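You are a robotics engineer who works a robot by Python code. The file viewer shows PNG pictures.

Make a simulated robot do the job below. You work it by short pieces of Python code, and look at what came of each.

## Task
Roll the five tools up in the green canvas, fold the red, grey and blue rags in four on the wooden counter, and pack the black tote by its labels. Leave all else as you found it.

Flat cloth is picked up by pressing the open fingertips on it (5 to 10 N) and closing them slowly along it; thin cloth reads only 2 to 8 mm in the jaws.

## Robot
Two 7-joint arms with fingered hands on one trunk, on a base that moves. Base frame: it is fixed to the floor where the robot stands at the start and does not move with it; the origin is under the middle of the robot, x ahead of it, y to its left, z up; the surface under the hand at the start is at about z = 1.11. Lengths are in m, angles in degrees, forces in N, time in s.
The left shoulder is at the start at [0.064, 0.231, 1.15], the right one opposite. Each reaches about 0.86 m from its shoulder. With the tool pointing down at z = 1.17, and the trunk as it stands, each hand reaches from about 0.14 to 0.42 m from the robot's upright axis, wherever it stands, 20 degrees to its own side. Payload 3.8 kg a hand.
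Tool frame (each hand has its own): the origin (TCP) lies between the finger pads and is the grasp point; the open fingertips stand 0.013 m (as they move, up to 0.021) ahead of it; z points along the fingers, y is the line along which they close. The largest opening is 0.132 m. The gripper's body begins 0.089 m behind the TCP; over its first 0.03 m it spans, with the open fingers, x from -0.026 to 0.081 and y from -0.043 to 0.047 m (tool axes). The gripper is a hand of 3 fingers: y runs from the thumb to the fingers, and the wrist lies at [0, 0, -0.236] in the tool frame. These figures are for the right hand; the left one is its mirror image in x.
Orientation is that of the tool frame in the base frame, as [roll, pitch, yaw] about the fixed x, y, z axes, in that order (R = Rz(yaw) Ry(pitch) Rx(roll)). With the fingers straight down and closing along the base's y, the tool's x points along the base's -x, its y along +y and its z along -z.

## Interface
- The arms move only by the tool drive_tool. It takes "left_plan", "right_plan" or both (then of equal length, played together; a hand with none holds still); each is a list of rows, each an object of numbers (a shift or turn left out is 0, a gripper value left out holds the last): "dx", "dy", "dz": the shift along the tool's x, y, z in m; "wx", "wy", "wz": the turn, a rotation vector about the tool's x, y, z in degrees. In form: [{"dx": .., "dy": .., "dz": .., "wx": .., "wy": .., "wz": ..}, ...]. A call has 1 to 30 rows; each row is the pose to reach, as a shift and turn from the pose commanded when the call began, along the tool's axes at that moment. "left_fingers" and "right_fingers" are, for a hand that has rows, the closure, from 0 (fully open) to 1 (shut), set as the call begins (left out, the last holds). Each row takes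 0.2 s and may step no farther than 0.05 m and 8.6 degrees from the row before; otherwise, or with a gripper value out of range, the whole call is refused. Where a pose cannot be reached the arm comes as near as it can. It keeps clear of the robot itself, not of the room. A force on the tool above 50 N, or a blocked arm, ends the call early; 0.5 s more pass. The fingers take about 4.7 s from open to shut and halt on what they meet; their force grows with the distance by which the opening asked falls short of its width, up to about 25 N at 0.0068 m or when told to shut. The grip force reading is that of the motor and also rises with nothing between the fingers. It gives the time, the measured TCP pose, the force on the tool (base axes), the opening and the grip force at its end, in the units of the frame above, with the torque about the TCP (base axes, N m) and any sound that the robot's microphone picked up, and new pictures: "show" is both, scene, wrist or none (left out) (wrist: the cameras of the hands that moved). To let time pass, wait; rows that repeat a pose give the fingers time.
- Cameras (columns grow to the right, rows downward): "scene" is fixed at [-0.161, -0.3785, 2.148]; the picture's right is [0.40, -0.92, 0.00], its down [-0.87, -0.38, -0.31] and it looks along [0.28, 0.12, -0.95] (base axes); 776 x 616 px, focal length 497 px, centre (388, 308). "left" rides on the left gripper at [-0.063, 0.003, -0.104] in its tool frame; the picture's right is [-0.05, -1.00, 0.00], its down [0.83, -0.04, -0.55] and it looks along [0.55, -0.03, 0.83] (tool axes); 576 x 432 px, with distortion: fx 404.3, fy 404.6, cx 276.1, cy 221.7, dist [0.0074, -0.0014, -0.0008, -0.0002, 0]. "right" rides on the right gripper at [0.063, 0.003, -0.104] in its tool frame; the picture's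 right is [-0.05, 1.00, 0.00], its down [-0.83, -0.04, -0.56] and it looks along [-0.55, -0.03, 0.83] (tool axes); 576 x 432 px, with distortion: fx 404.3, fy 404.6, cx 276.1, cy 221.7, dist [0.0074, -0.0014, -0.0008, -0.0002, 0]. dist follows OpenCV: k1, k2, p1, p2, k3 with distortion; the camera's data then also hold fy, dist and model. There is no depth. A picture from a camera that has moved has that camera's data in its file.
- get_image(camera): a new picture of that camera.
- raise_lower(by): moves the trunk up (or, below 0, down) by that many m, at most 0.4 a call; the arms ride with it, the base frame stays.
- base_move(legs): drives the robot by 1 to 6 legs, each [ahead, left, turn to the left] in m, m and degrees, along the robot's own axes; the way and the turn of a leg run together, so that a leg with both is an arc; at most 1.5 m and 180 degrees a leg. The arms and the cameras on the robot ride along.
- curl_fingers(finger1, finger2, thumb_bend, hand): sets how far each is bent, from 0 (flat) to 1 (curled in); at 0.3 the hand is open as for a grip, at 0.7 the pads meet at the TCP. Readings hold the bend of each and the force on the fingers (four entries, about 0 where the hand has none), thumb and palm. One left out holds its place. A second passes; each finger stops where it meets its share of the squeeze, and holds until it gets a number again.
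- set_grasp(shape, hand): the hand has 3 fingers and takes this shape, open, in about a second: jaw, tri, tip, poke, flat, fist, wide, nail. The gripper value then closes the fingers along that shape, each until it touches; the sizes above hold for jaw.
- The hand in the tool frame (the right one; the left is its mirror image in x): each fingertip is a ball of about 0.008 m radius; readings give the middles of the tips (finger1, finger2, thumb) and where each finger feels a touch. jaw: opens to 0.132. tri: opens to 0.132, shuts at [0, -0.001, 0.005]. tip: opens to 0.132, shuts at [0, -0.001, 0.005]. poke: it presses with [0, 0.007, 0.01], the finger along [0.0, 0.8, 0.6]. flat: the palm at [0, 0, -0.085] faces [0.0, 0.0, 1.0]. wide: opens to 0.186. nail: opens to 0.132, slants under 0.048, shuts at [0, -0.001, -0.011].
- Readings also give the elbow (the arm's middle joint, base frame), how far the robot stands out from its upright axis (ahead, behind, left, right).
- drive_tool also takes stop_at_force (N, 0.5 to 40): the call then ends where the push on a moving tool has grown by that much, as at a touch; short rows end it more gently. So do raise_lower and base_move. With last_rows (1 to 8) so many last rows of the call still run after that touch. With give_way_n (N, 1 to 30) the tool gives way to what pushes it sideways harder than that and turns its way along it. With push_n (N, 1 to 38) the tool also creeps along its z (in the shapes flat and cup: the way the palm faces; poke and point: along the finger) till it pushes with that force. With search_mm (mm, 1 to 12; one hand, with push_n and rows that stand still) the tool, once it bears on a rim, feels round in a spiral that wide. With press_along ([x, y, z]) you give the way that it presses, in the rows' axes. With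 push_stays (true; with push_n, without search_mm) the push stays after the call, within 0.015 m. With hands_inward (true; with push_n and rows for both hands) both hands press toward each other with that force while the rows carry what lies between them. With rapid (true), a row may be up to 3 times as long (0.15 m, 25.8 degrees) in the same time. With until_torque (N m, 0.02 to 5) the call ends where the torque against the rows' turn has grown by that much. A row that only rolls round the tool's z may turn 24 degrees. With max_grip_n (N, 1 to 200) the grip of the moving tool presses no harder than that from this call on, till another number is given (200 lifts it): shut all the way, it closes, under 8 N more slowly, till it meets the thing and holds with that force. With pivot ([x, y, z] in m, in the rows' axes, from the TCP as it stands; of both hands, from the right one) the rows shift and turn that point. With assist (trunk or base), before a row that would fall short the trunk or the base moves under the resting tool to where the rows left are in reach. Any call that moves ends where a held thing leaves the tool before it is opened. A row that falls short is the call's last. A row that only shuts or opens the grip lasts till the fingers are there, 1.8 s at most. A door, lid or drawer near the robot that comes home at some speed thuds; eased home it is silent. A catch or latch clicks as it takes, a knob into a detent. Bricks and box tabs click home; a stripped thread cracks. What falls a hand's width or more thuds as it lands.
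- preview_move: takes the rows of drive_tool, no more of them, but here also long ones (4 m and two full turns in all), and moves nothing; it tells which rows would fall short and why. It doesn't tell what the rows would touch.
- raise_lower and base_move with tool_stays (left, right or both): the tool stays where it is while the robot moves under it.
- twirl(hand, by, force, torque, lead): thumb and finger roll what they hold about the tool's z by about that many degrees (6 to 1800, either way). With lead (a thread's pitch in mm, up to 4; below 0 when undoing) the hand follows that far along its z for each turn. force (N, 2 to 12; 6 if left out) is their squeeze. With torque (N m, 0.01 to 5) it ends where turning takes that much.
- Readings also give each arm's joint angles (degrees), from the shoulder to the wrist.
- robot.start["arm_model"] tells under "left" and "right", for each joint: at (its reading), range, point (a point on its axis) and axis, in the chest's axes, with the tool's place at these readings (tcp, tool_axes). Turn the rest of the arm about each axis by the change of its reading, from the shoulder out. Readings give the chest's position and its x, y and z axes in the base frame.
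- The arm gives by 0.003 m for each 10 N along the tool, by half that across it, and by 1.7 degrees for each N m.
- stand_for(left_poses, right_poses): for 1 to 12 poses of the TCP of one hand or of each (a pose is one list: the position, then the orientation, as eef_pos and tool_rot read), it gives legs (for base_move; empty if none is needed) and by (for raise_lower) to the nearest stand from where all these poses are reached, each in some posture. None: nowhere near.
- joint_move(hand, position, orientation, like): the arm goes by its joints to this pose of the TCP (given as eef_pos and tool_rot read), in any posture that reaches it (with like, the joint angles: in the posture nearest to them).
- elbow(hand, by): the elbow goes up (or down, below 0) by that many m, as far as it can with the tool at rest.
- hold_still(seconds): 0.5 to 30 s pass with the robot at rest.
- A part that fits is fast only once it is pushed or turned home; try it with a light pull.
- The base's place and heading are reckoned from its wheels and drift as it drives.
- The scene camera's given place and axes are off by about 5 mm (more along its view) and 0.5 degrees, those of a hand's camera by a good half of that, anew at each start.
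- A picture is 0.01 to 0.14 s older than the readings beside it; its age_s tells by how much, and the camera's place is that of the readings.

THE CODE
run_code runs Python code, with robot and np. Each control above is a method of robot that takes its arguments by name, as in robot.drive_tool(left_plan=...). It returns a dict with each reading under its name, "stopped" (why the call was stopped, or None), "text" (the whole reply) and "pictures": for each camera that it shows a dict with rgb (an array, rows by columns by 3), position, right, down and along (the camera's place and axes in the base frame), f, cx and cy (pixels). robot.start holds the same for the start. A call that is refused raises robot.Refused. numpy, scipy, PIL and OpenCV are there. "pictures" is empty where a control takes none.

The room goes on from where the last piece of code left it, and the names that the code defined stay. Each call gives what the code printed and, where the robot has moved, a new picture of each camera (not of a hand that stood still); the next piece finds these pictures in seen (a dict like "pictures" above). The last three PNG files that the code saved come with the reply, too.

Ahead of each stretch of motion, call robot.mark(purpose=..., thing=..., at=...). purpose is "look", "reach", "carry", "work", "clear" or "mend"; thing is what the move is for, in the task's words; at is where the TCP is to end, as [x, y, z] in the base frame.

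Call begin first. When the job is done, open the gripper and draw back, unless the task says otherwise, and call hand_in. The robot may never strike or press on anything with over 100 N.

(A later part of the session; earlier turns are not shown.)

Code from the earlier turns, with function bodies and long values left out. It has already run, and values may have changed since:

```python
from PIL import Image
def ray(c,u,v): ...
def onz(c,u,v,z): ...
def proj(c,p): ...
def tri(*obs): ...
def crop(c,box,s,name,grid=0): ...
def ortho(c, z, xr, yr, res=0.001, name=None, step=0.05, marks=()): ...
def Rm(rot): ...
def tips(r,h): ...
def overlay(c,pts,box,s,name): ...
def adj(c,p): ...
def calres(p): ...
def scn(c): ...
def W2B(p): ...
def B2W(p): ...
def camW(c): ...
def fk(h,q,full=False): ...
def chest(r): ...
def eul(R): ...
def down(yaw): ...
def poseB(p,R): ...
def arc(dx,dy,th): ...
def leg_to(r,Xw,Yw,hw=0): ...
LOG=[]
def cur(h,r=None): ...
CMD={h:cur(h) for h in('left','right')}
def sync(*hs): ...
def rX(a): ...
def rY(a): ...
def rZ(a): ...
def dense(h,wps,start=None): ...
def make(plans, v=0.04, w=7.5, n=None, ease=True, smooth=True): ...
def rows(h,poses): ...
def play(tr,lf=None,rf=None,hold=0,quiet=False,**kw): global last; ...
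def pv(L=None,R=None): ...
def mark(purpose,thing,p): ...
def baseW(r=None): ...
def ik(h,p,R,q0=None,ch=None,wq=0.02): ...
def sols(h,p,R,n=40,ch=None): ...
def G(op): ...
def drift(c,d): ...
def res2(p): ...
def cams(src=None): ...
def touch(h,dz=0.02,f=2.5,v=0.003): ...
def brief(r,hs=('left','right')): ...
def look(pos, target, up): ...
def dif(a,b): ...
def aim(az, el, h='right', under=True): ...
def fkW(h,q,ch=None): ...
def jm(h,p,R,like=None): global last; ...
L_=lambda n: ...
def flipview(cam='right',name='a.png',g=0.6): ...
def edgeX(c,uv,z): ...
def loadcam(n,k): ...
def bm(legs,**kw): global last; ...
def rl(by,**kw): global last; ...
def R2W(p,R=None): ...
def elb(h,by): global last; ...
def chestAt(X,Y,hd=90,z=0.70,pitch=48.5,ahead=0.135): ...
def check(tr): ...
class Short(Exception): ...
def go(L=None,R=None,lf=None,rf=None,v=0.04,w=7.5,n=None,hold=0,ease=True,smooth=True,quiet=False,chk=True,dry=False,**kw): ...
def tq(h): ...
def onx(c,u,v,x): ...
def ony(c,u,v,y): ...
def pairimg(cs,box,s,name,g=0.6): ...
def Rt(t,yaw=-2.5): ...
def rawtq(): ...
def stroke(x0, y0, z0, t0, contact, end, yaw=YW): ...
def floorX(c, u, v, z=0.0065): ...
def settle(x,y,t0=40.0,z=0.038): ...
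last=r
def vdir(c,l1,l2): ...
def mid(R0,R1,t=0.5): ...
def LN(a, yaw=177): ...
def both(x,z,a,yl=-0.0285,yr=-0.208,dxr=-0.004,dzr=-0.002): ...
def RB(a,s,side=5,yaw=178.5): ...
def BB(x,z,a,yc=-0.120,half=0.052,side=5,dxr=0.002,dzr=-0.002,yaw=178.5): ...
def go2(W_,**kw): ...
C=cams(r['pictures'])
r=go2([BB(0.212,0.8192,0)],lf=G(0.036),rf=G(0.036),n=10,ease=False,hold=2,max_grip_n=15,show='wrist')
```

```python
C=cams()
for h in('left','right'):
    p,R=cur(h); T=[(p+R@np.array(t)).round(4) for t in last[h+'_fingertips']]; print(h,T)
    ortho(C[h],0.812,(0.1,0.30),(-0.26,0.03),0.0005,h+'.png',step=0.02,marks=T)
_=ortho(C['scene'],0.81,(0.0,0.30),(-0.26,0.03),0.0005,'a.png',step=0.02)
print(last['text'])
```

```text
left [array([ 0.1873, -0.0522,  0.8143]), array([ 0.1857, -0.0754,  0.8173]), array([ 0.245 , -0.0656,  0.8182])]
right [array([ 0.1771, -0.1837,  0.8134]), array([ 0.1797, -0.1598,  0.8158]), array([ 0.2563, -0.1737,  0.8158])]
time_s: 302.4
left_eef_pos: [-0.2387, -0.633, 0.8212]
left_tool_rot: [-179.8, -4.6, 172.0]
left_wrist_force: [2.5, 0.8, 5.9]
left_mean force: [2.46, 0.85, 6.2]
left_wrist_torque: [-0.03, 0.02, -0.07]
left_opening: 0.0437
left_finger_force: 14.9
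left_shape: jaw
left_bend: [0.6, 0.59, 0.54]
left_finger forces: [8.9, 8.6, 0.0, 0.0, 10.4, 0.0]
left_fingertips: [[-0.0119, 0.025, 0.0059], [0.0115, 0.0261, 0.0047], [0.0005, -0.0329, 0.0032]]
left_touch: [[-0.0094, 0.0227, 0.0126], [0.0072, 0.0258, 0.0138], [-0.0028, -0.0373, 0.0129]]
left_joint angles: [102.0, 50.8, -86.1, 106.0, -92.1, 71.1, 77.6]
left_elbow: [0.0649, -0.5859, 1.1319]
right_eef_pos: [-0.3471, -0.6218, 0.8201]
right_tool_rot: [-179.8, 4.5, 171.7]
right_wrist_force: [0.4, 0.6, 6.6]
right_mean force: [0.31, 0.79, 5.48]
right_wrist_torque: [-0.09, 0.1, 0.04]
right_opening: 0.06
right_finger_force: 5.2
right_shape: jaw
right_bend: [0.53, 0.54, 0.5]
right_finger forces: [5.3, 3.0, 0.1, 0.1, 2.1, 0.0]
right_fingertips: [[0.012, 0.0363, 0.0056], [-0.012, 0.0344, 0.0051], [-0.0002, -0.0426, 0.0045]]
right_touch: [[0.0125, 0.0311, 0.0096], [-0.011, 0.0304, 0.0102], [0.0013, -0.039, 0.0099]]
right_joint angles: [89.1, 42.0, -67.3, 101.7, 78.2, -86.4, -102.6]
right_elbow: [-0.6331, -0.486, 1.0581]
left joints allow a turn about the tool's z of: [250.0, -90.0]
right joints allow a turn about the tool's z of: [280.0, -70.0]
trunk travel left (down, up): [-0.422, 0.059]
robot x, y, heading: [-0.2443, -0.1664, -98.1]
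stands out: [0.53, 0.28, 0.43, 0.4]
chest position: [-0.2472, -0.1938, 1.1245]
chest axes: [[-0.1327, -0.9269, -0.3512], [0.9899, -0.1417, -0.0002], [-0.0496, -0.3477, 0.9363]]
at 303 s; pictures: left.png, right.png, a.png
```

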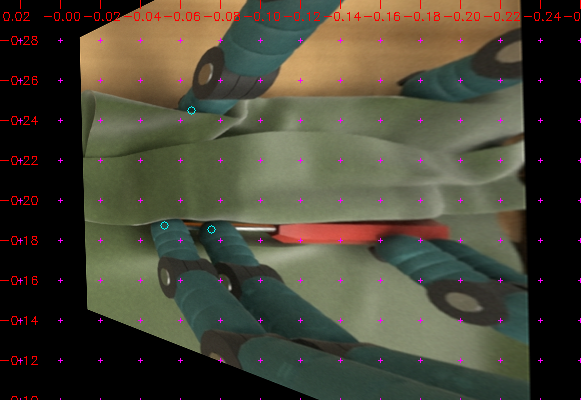

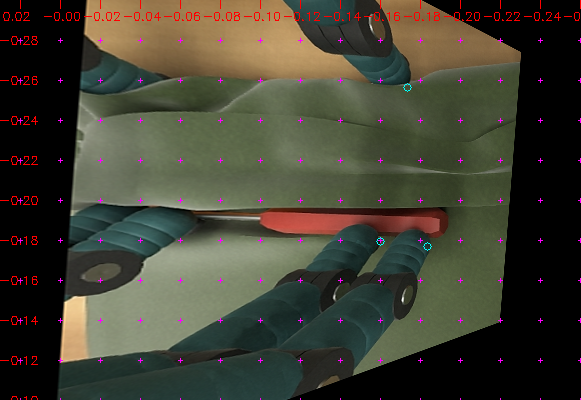

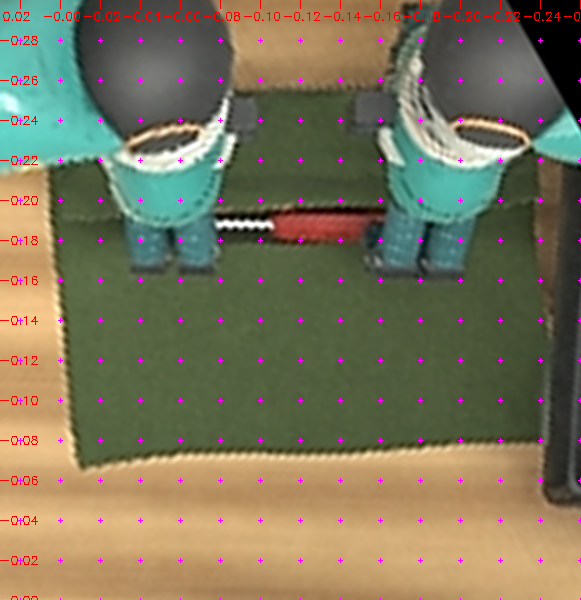

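```python
RP=RB(10,1,25)
Lw=[BB(0.21,0.845,0)[0],(np.array([0.15,-0.06,0.852]),RB(6,1,18)),(np.array([0.102,-0.105,0.835]),RP),(np.array([0.102,-0.112,0.818]),RP)]
Rw=[BB(0.21,0.845,0)[1],(np.array([0.215,-0.165,0.848]),RB(0,-1,4)),(np.array([0.217,-0.124,0.843]),RB(0,-1,0)),(np.array([0.217,-0.121,0.832]),RB(0,-1,0))]
go(L=Lw,R=Rw,v=0.015,dry=True)
print(CMD['left'][0],cur('left')[0],CMD['right'][0],cur('right')[0])
```

```text
dry True 13
[ 0.212  -0.068   0.8192] [ 0.2121 -0.0642  0.8212] [ 0.214  -0.172   0.8172] [ 0.2137 -0.1731  0.8201]
at 306 s; pictures: scene
```

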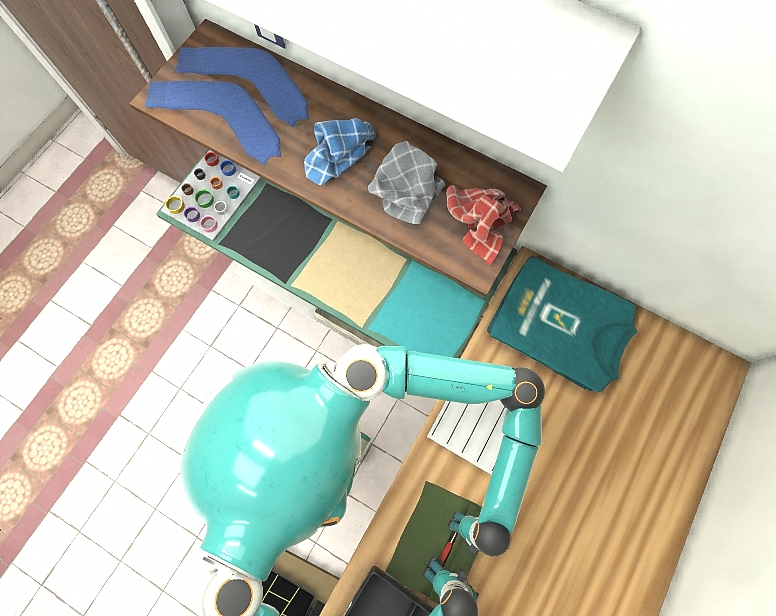

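```python
mark('reach','green canvas: pin the tail, grip the middle of the bundle',[0.217,-0.121,0.83])
r=go2([BB(0.212,0.822,0)],lf=G(0.075),rf=G(0.088),n=3,hold=2,ease=False,quiet=True)
Lw=[BB(0.21,0.847,0)[0],(np.array([0.15,-0.055,0.856]),RB(6,1,18)),(np.array([0.097,-0.09,0.842]),RP),(np.array([0.097,-0.10,0.826]),RP)]
Rw=[BB(0.21,0.847,0)[1],(np.array([0.215,-0.168,0.848]),RB(0,-1,4)),(np.array([0.217,-0.128,0.845]),RB(0,-1,0)),(np.array([0.217,-0.119,0.836]),RB(0,-1,0))]
r=go(L=Lw[:1],R=Rw[:1],v=0.015,quiet=True)
r=go(L=Lw[1:],R=Rw[1:],v=0.014,lf=G(0.008),show='wrist')
sync()
C=cams(r['pictures'])
for h in('right',):
    p,R=cur(h); T=[(p+R@np.array(t)).round(4) for t in r[h+'_fingertips']]; print(h,T)
    ortho(C[h],0.810,(0.1,0.30),(-0.22,0.03),0.0005,h+'.png',step=0.02,marks=T)
```

```text
t=313.5 
  L p=[ 0.0973 -0.0982  0.8249] z=[ 0.15 -0.42 -0.89] y=[-0.98  0.02 -0.18] F=[ 0.2 -0.1  0.4] open=0.0077 grip=0.1 ff=[0.1, 0.1, 0.0, 0.0, 0.1] q=[89, 60, -82, 139, -124, 59, 104]
  R p=[ 0.2174 -0.1205  0.8354] z=[ 0. -0. -1.] y=[-1.    0.02 -0.  ] F=[-0.1  0.3 -1.1] open=0.0880 grip=0.1 ff=[0.0, 0.0, 0.1, 0.1, 0.0] q=[96, 31, -69, 93, 79, -92, -99]
right [array([ 0.1651, -0.1314,  0.83  ]), array([ 0.1669, -0.1083,  0.831 ]), array([ 0.2695, -0.1223,  0.8317])]
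at 313 s; pictures: scene, right, left, right.png
```

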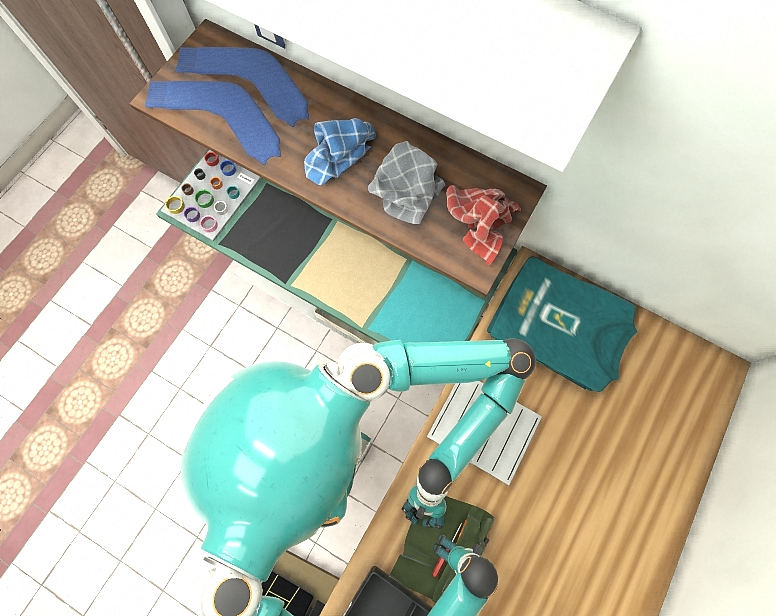

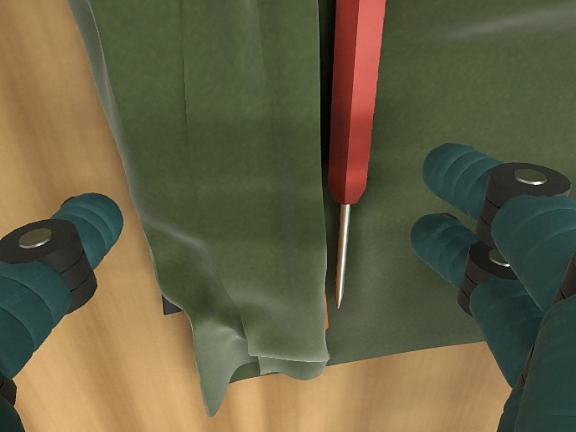

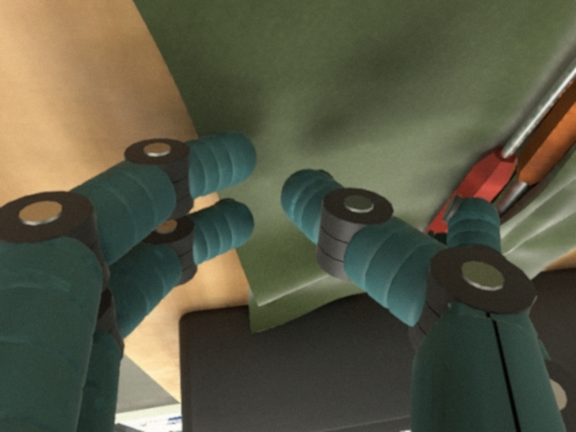

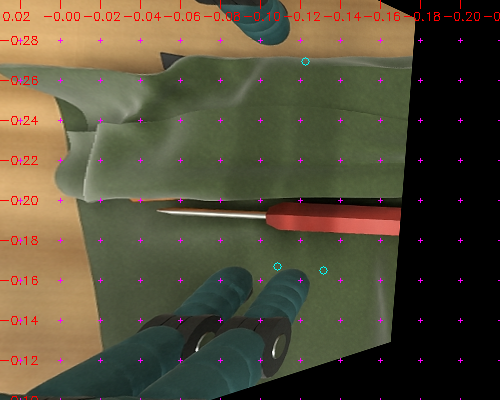

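```python
C=cams()
crop(C['right'],(100,180,400,432),3,'a.png',grid=20)
_=ortho(C['scene'],0.808,(0.0,0.32),(-0.28,0.04),0.0004,'b.png',step=0.02)
```

```text
at 313 s; pictures: a.png, b.png
```

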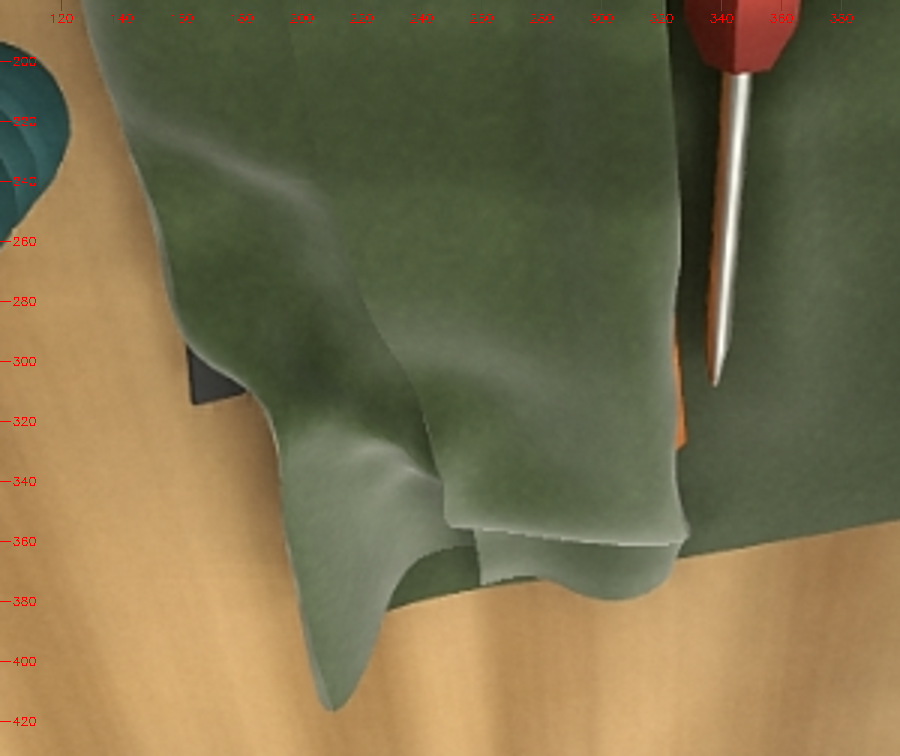

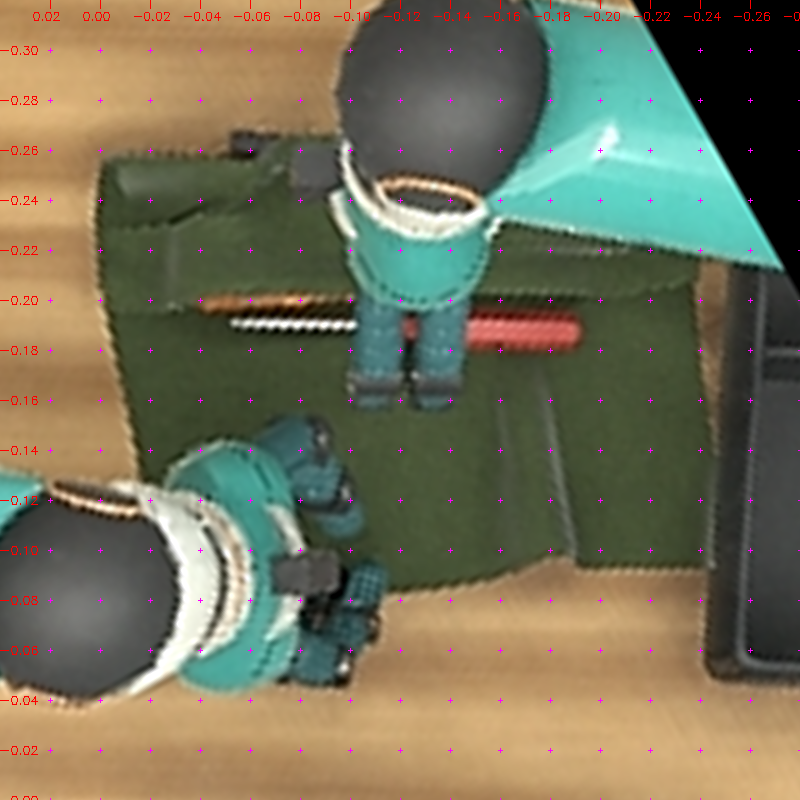

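```python
mark('work','green canvas: pin the tail',[0.103,-0.10,0.816])
r=go(L=[(np.array([0.103,-0.10,0.821]),RP)],R=[(np.array([0.2245,-0.121,0.828]),RB(0,-1,0))],rf=G(0.099),n=3,quiet=True)
r=go(L=[None],n=1,hold=4,push_n=9,push_stays=True,press_along=[float(x) for x in RP.T@np.array([0,0,-1.0])])
mark('work','tools in the green canvas: stack them tight',[0.25,-0.121,0.813])
r=go(R=[np.array([0.2245,-0.121,0.8135])],v=0.006,hold=1,show='wrist')
```

```text
t=315.7 
  L p=[ 0.1017 -0.1001  0.8189] z=[ 0.14 -0.43 -0.89] y=[-0.99  0.03 -0.17] F=[-2.  -0.5  8.8] open=0.0085 grip=0.0 ff=[8.4, 0.0, 0.1, 0.1, 0.0] q=[89, 60, -84, 137, -123, 57, 102]
t=317.7 
  R p=[ 0.2245 -0.1217  0.8132] z=[-0.   -0.01 -1.  ] y=[-1.    0.03  0.  ] F=[ 0.1  0.4 -1.5] open=0.0968 grip=0.1 ff=[0.1, 0.1, 0.0, 0.1, 0.0] q=[94, 30, -70, 90, 77, -90, -101]
at 318 s; pictures: scene, right, left
```

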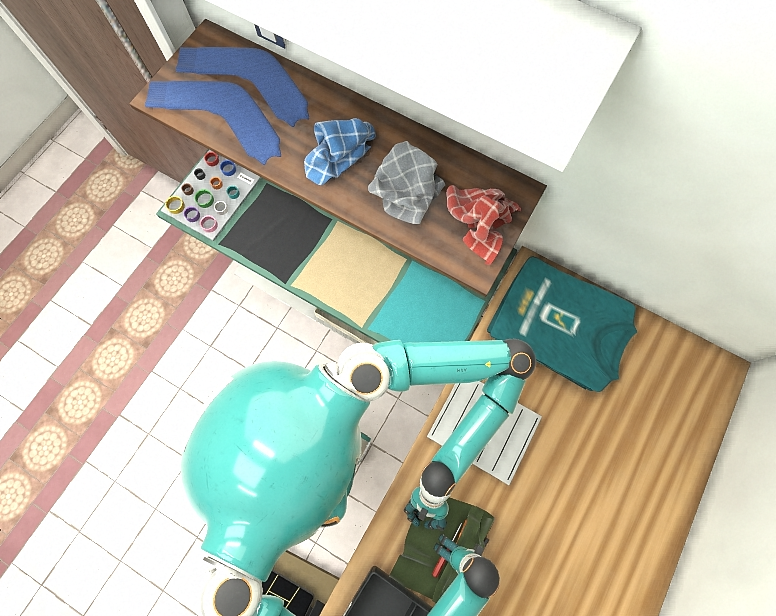

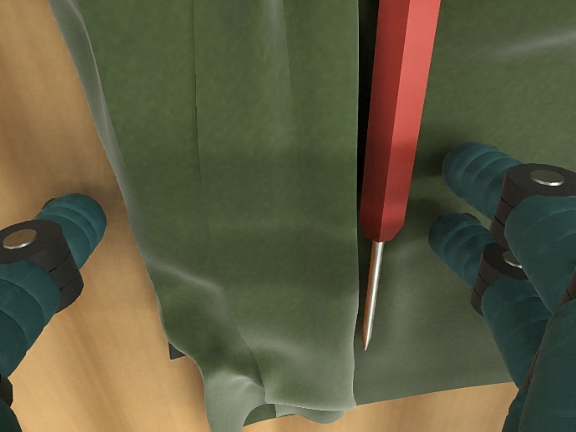

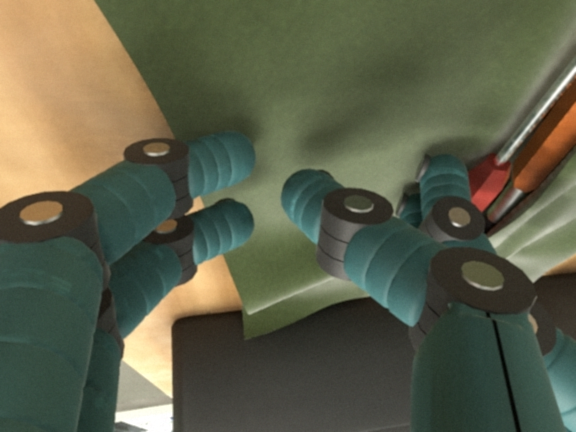

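```python
r=go(R=[np.array([0.2245,-0.121,0.8118])],n=1,quiet=True)
r=go(R=[np.array([0.246,-0.121,0.8118])],rf=G(0.044),n=10,ease=False,hold=2,max_grip_n=20,show='wrist'); brief(r,['left'])
print(r['right_fingertips'])
```

```text
t=320.8 
  R p=[ 0.2462 -0.1221  0.8118] z=[-0.   -0.01 -1.  ] y=[-1.    0.03  0.  ] F=[-0.3  0.6 -1. ] open=0.0325 grip=0.9 ff=[0.6, 0.0, 0.1, 0.0, 0.0] q=[95, 29, -70, 84, 77, -90, -105]
t=320.8 
  L p=[ 0.1031 -0.0999  0.8201] z=[ 0.15 -0.43 -0.89] y=[-0.98  0.03 -0.17] F=[0.6 1.2 9.6] open=0.0080 grip=0.0 ff=[9.3, 0.1, 0.1, 0.1, 0.1] q=[89, 60, -83, 137, -123, 57, 102]
[[0.0118, 0.021, 0.0046], [-0.0118, 0.0195, 0.0048], [0.0006, -0.0279, 0.0038]]
at 321 s; pictures: scene, right
```

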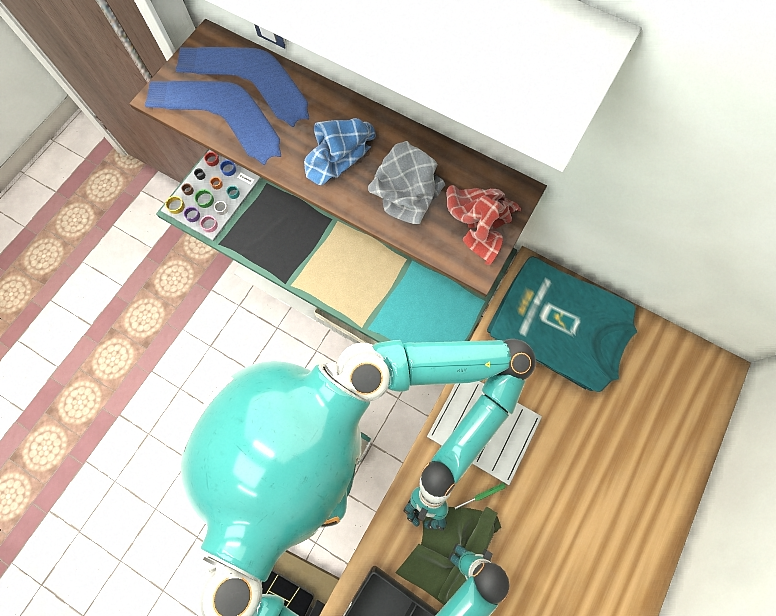

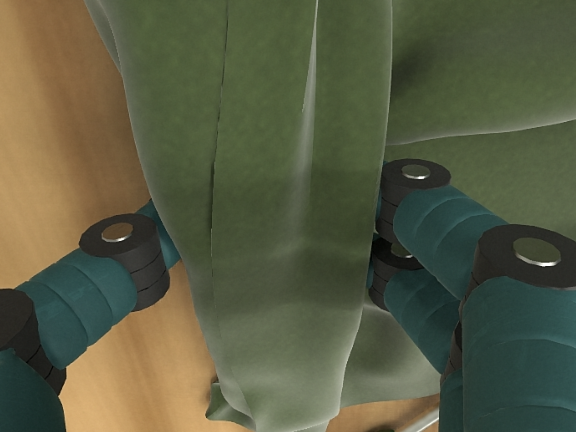

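```python
C=cams()
lp=robot.get_image(camera='left'); C['left']=camW(lp['pictures']['left'])
Image.fromarray(C['left']['rgb']).save('a.png')
_=ortho(C['scene'],0.808,(-0.02,0.36),(-0.28,0.32),0.0006,'b.png',step=0.04)
print(r['text'][-600:])
```

```text
0, 0.1, 0.0, 0.0, 0.0]
right_fingertips: [[0.0118, 0.021, 0.0046], [-0.0118, 0.0195, 0.0048], [0.0006, -0.0279, 0.0038]]
right_touch: [[0.0111, 0.0126, 0.0064], -, -]
right_joint angles: [94.6, 29.1, -69.9, 84.4, 77.4, -89.6, -105.4]
right_elbow: [-0.559, -0.5139, 1.059]
right joints allow a turn about the tool's z of: [290.0, -60.0]
trunk travel left (down, up): [-0.421, 0.06]
robot x, y, heading: [-0.2443, -0.1664, -98.1]
stands out: [0.56, 0.28, 0.5, 0.33]
chest position: [-0.2474, -0.1944, 1.1236]
chest axes: [[-0.1326, -0.9259, -0.3536], [0.9899, -0.1417, 0.0], [-0.0501, -0.3501, 0.9354]]
at 321 s; pictures: a.png, b.png
```

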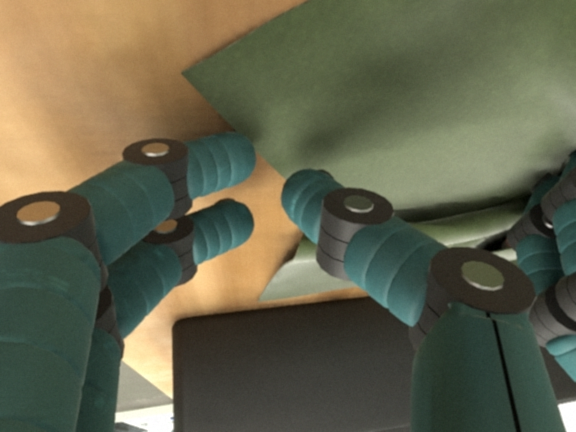

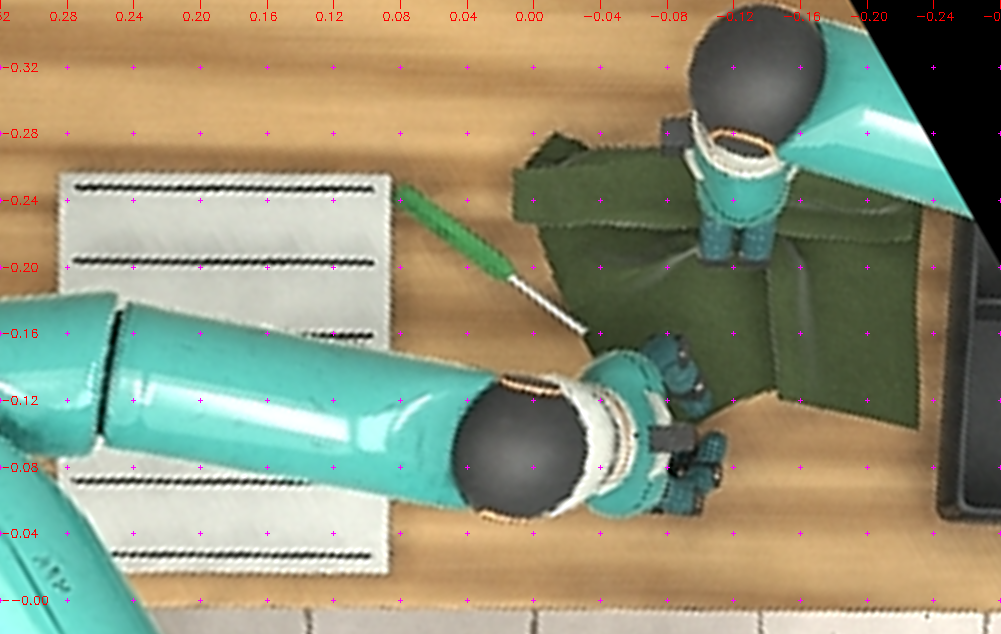

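```python
mark('mend','green canvas: let go, then take its near corners',[0.125,-0.2,0.87])
pl,Rl=cur('left'); pr,Rr=cur('right')
r=go(L=[pl+[0,0,0.012]],R=[pr+[0,0,0.004]],lf=G(0.024),rf=G(0.07),n=2,hold=5,ease=False,quiet=True)
r=go(L=[(pl+[0,0.02,0.04],RB(5,1,15))],R=[pr+[-0.003,0,0.04]],v=0.015,quiet=True)
r=go(L=[(np.array([0.11,-0.02,0.875]),RB(0,1,5))],R=[(np.array([0.135,-0.19,0.875]),RB(0,-1,0))],rf=G(0.024),v=0.016,show='wrist')
sync()
C=cams(r['pictures']); C['scene']=cams(robot.get_image(camera='scene')['pictures'])['scene']
ortho(C['left'],0.803,(0.04,0.32),(-0.27,0.03),0.0005,'a.png',step=0.02)
ortho(C['right'],0.803,(0.04,0.32),(-0.27,0.03),0.0005,'b.png',step=0.02)
_=ortho(C['scene'],0.805,(0.04,0.32),(-0.27,0.1),0.0005,'c.png',step=0.02)
```

```text
t=326.2 
  L p=[ 0.1119 -0.0193  0.8717] z=[-0.01 -0.09 -1.  ] y=[-1.    0.03  0.01] F=[0.2 0.1 0.1] open=0.0240 grip=0.0 ff=[0.0, 0.0, 0.0, 0.0, 0.1] q=[103, 65, -82, 132, -91, 74, 90]
  R p=[ 0.1352 -0.1903  0.875 ] z=[-0.01 -0.   -1.  ] y=[-1.    0.03  0.01] F=[ 0.2  0.2 -1.3] open=0.0238 grip=0.0 ff=[0.1, 0.1, 0.0, 0.0, 0.1] q=[93, 46, -65, 120, 84, -95, -87]
at 326 s; pictures: scene, right, left, a.png, b.png, c.png
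```

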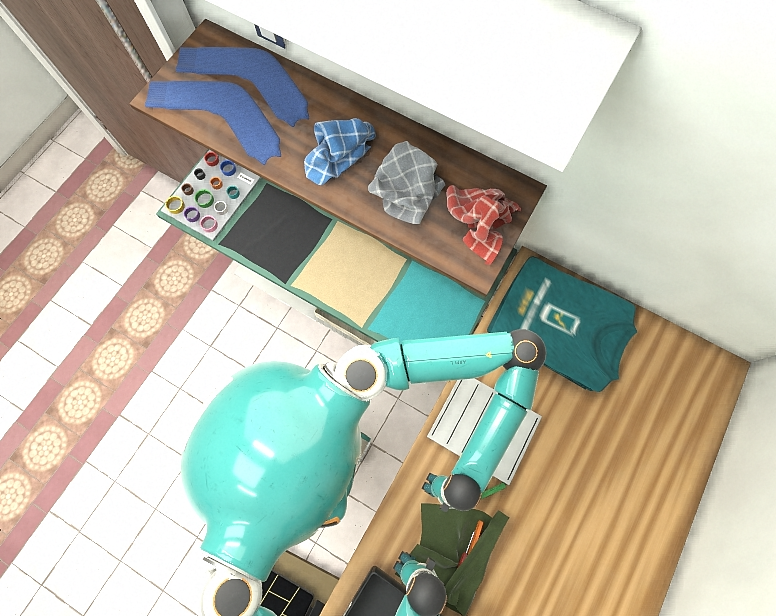

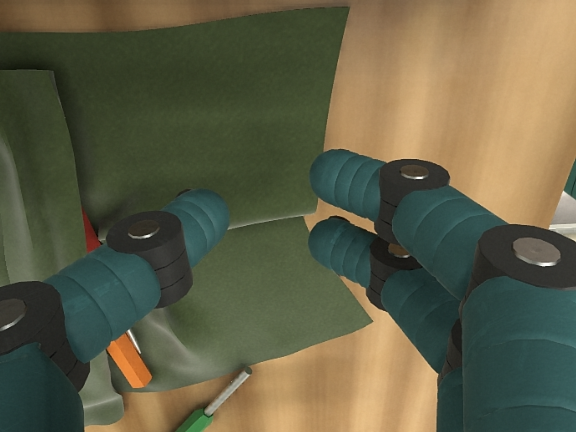

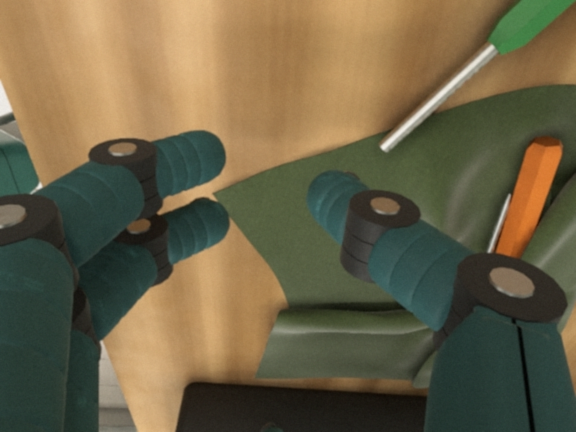

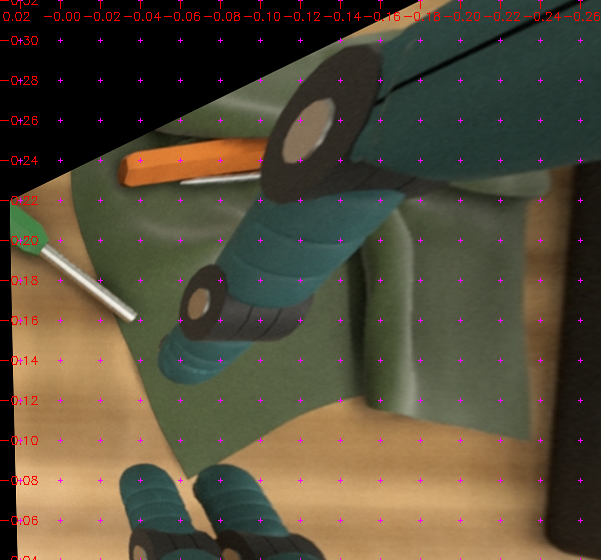

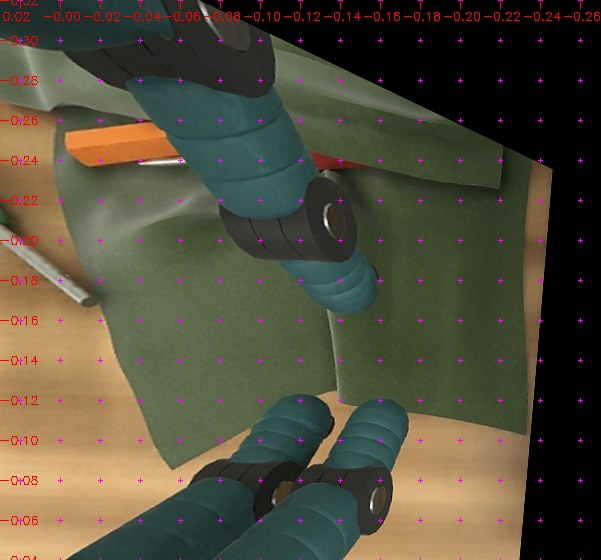

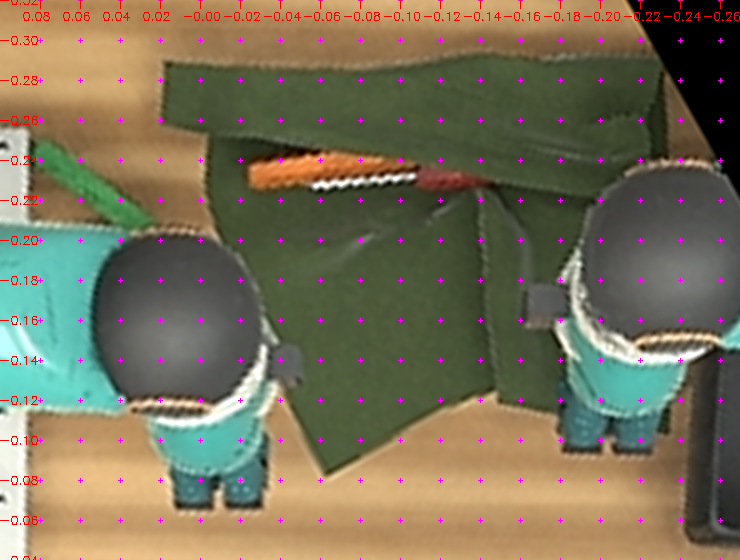

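```python
def pinch(L=None,R=None,f=6,op=None,quiet=False,show='wrist',hold=4):
    kw={}
    if L: kw['L']=[None]
    if R: kw['R']=[None]
    r=go(**kw,n=1,hold=3,push_n=f,quiet=True)
    zs={h:round(cur(h)[0][2],4) for h,u in(('left',L),('right',R)) if u}; Fs={h:r[h+'_wrist_force'][2] for h in zs}
    print('pressed',zs,Fs)
    r=go(**kw,lf=1.0 if L else None,rf=1.0 if R else None,n=1,hold=hold,push_n=f,max_grip_n=200,show=show,quiet=quiet)
    for h in zs:  # the commanded pose lies deeper than the measured one
        p,Rr=CMD[h]; CMD[h]=(p+Rr[:,2]*0.0003*abs(r[h+'_wrist_force'][2]),Rr)
    return r
mark('mend','near corners of the green canvas',[0.13,-0.215,0.813])
PL=np.array([0.1125,-0.0745,0.817]); PR=np.array([0.1295,-0.2147,0.815])
r=go(L=[(PL+[0,0.012,0.025],down(198)),(PL,down(203))],R=[(PR+[0,0.003,0.025],down(174)),(PR,down(172))],v=0.02,quiet=True)
r=pinch(True,True)
```

```text
pressed {'left': np.float64(0.8134), 'right': np.float64(0.8113)} {'left': 8.1, 'right': 7.2}
t=332.4 
  L p=[ 0.1124 -0.0747  0.8124] z=[ 0. -0. -1.] y=[-0.92 -0.39 -0.  ] F=[-0.2  1.1  7.2] open=0.0000 grip=25.3 ff=[0.1, 0.0, 0.0, 0.0, 0.0] q=[102, 47, -88, 123, -99, 76, 123]
  R p=[ 0.1303 -0.2137  0.8117] z=[ 0.01 -0.   -1.  ] y=[-0.99  0.14 -0.01] F=[1.5 0.3 4.9] open=0.0000 grip=24.8 ff=[0.1, 0.0, 0.0, 0.0, 0.1] q=[85, 48, -69, 122, 75, -91, -83]
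at 332 s; pictures: scene, right, left
```

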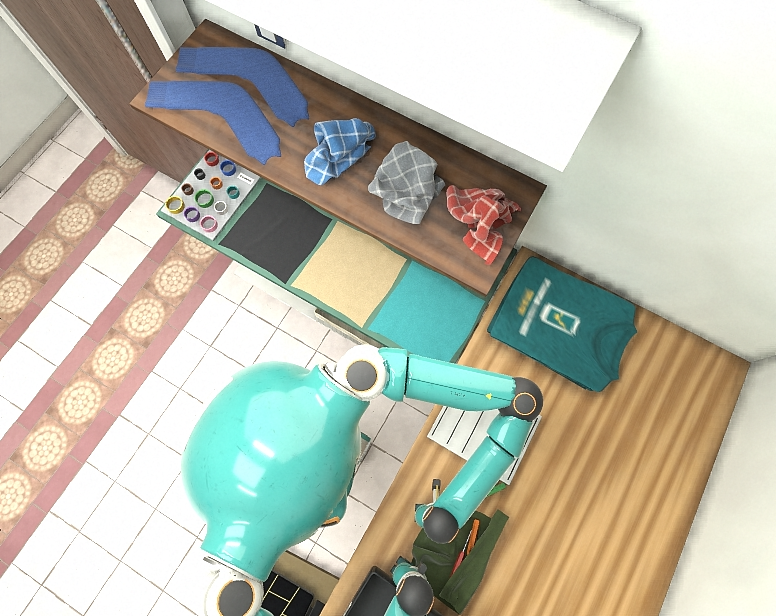

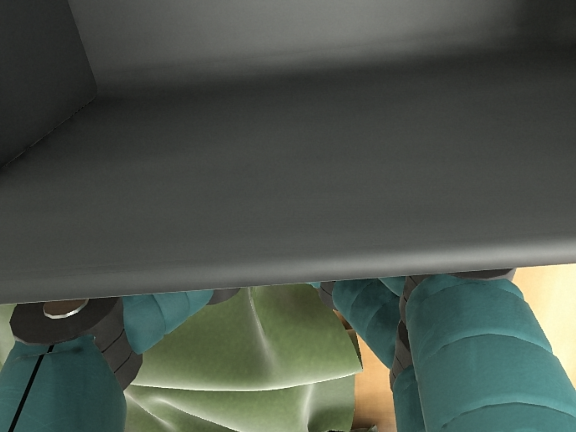

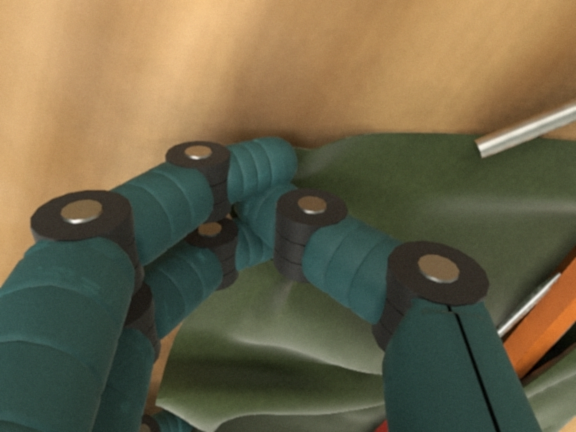

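```python
mark('mend','green canvas: lift it off the tools',[0.35,-0.21,1.13])
r=go(L=[(np.array([0.118,-0.072,0.835]),down(200)),(np.array([0.138,-0.062,0.862]),LN(5,192))],R=[(np.array([0.132,-0.212,0.835]),down(173)),(np.array([0.145,-0.208,0.862]),LN(5,176))],v=0.012,show='wrist')
```

```text
t=334.4 
  L p=[ 0.138  -0.0617  0.8621] z=[ 0.09  0.02 -1.  ] y=[-0.97 -0.2  -0.09] F=[ 0.2 -0.2  0.1] open=0.0000 grip=24.8 ff=[0.0, 0.1, 0.0, 0.0, 0.1] q=[107, 51, -85, 125, -97, 80, 111]
  R p=[ 0.1444 -0.2089  0.8602] z=[ 0.09 -0.01 -1.  ] y=[-0.99  0.07 -0.09] F=[-0.1  0.5 -1.6] open=0.0000 grip=25.3 ff=[0.0, 0.0, 0.0, 0.1, 0.0] q=[91, 49, -66, 124, 77, -94, -85]
at 335 s; pictures: scene, right, left
```

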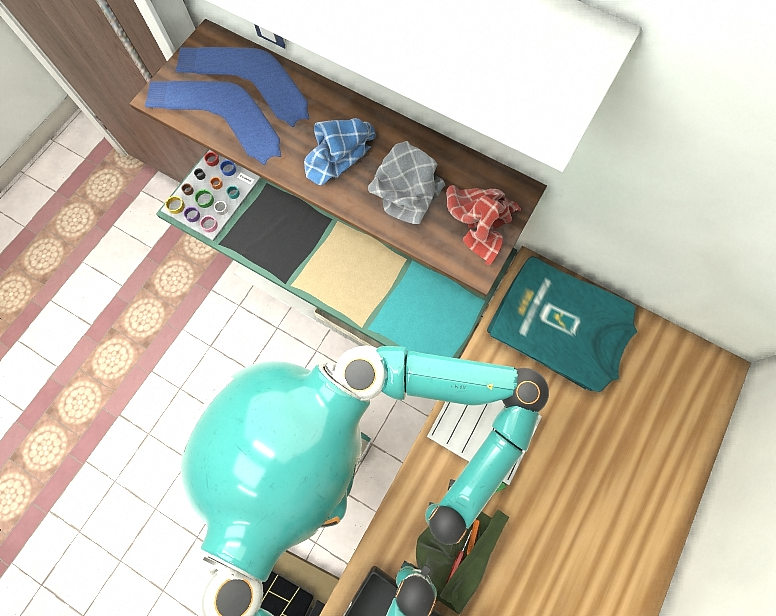

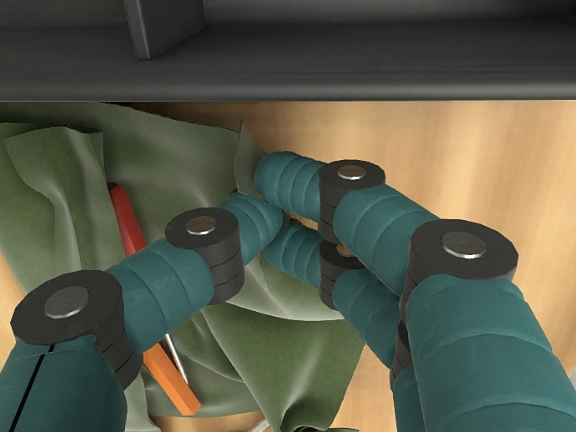

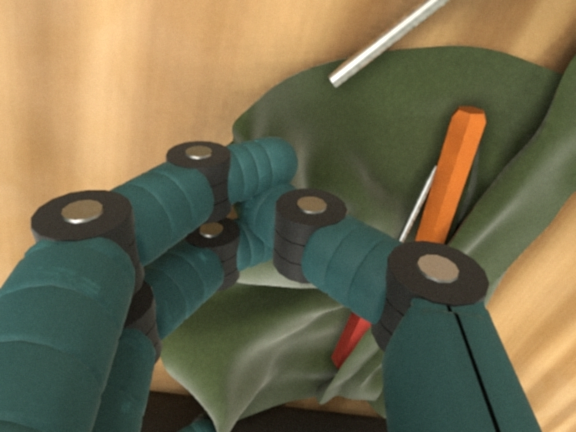

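```python
def H2(x,z,a,yl,yr,yawl=180,yawr=180,dxr=0.004,dzr=-0.002): return (np.array([x,yl,z]),LN(a,yawl)),(np.array([x+dxr,yr,z+dzr]),LN(a,yawr))
W_=[H2(0.2,0.895,10,-0.035,-0.207,185,178),H2(0.26,0.945,20,-0.018,-0.207),H2(0.305,0.985,30,-0.014,-0.207)]
r=go2(W_,v=0.012,show='wrist')
```

```text
t=339.3 
  L p=[ 0.3047 -0.014   0.9858] z=[ 0.5  -0.   -0.87] y=[-0.87 -0.   -0.5 ] F=[-0.1 -0.2  0.2] open=0.0010 grip=3.5 ff=[0.1, 0.0, 0.1, 0.0, 0.0] q=[117, 63, -82, 116, -106, 78, 83]
  R p=[ 0.3079 -0.2072  0.9818] z=[ 0.5  -0.   -0.87] y=[-0.87 -0.   -0.5 ] F=[-0.4 -0.1 -2.3] open=0.0000 grip=25.3 ff=[0.0, 0.1, 0.0, 0.0, 0.0] q=[103, 50, -63, 110, 65, -92, -102]
at 340 s; pictures: scene, right, left
```

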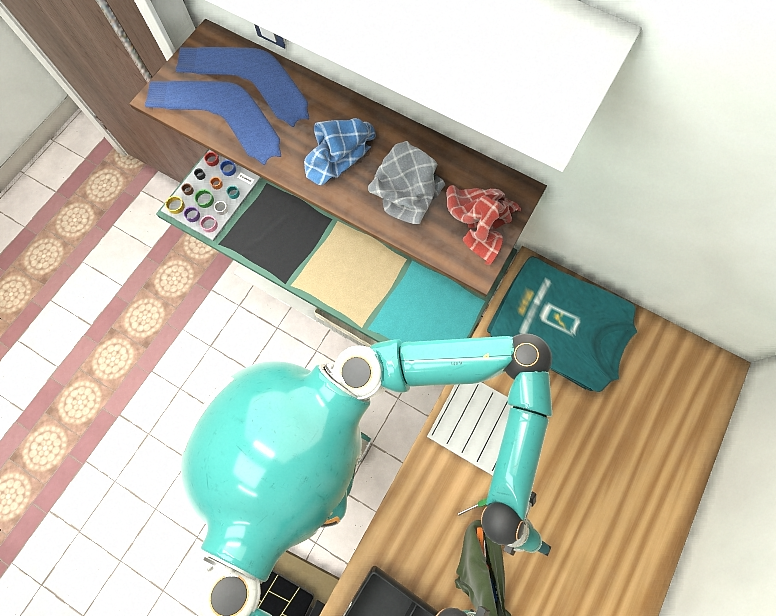

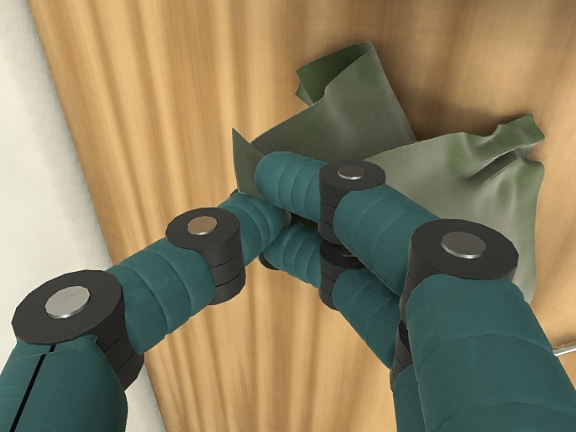

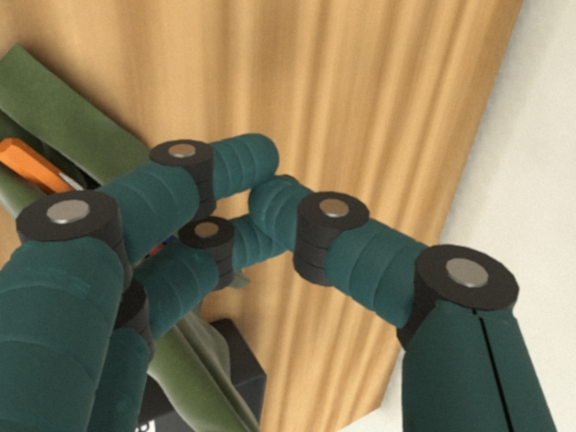

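```python
C=cams()
crop(C['scene'],(400,470,600,616),5,'a.png',grid=20)
ortho(C['left'],0.806,(0.1,0.45),(-0.32,0.1),0.0006,'b.png',step=0.04)
_=ortho(C['right'],0.806,(0.1,0.45),(-0.32,0.1),0.0006,'c.png',step=0.04)
for x in LOG[-2:]: print(x['time_s'],x['left_finger_force'],x['left_opening'],x.get('stopped'))
print(last['text'][:300])
```

```text
334.4 24.8 0.0 None
339.3 3.5 0.001 None
time_s: 339.3
left_eef_pos: [-0.1998, -0.7309, 0.9858]
left_tool_rot: [-150.1, -0.1, 173.2]
left_wrist_force: [-0.2, 0.1, 0.2]
left_wrist_torque: [-0.01, -0.03, 0.01]
left_opening: 0.001
left_finger_force: 3.5
left_shape: jaw
left_bend: [0.71, 0.74, 0.73]
left_finger forces: [0.1, 0.0, 0.1, 0.0, 0.0
at 340 s; pictures: a.png, b.png, c.png
```

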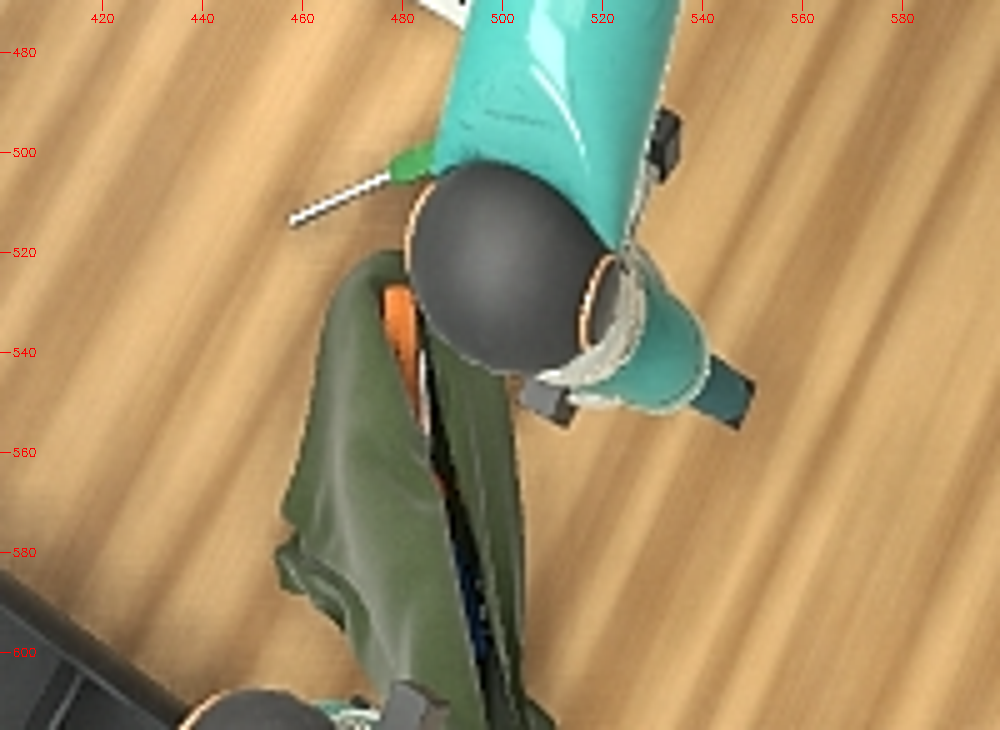

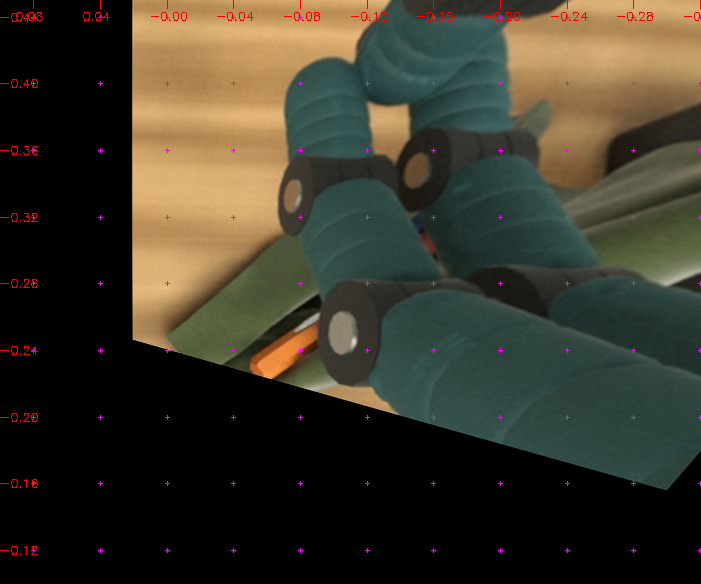

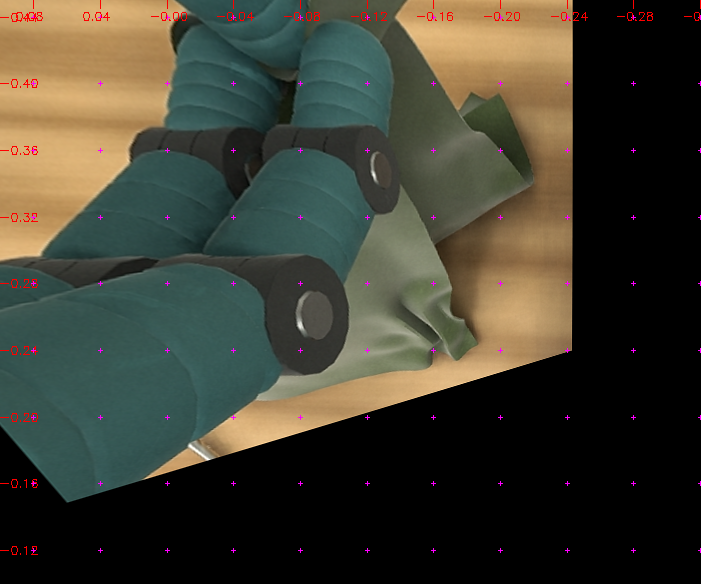

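```python
crop(C['right'],(400,80,576,240),5,'a.png',grid=20)
crop(C['scene'],(440,550,500,616),14,'b.png',grid=10)
for z in(0.80,0.82,0.84,0.86):
    for uv in[(530,116),(545,137),(543,166),(460,133)]:
        P=onz(C['right'],*uv,z); print(z,uv,P.round(3),proj(C['scene'],P).round(1))
```

```text
0.8 (530, 116) [ 0.244 -0.183  0.8  ] [455.4 584.7]
0.8 (545, 137) [ 0.233 -0.172  0.8  ] [453.6 577.8]
0.8 (543, 166) [ 0.229 -0.154  0.8  ] [455.6 569.8]
0.8 (460, 133) [ 0.279 -0.168  0.8  ] [471.2 586.5]
0.82 (530, 116) [ 0.244 -0.189  0.82 ] [455.5 589.4]
0.82 (545, 137) [ 0.235 -0.179  0.82 ] [453.9 582.9]
0.82 (543, 166) [ 0.231 -0.163  0.82 ] [455.7 575.4]
0.82 (460, 133) [ 0.277 -0.175  0.82 ] [470.5 591.1]
0.84 (530, 116) [ 0.245 -0.196  0.84 ] [455.7 594.3]
0.84 (545, 137) [ 0.236 -0.186  0.84 ] [454.1 588.2]
0.84 (543, 166) [ 0.233 -0.171  0.84 ] [455.9 581.1]
0.84 (460, 133) [ 0.275 -0.183  0.84 ] [469.7 595.9]
0.86 (530, 116) [ 0.246 -0.202  0.86 ] [455.8 599.4]
0.86 (545, 137) [ 0.237 -0.194  0.86 ] [454.4 593.7]
0.86 (543, 166) [ 0.234 -0.18   0.86 ] [456. 587.]
0.86 (460, 133) [ 0.273 -0.19   0.86 ] [468.9 600.9]
at 340 s; pictures: a.png, b.png
```

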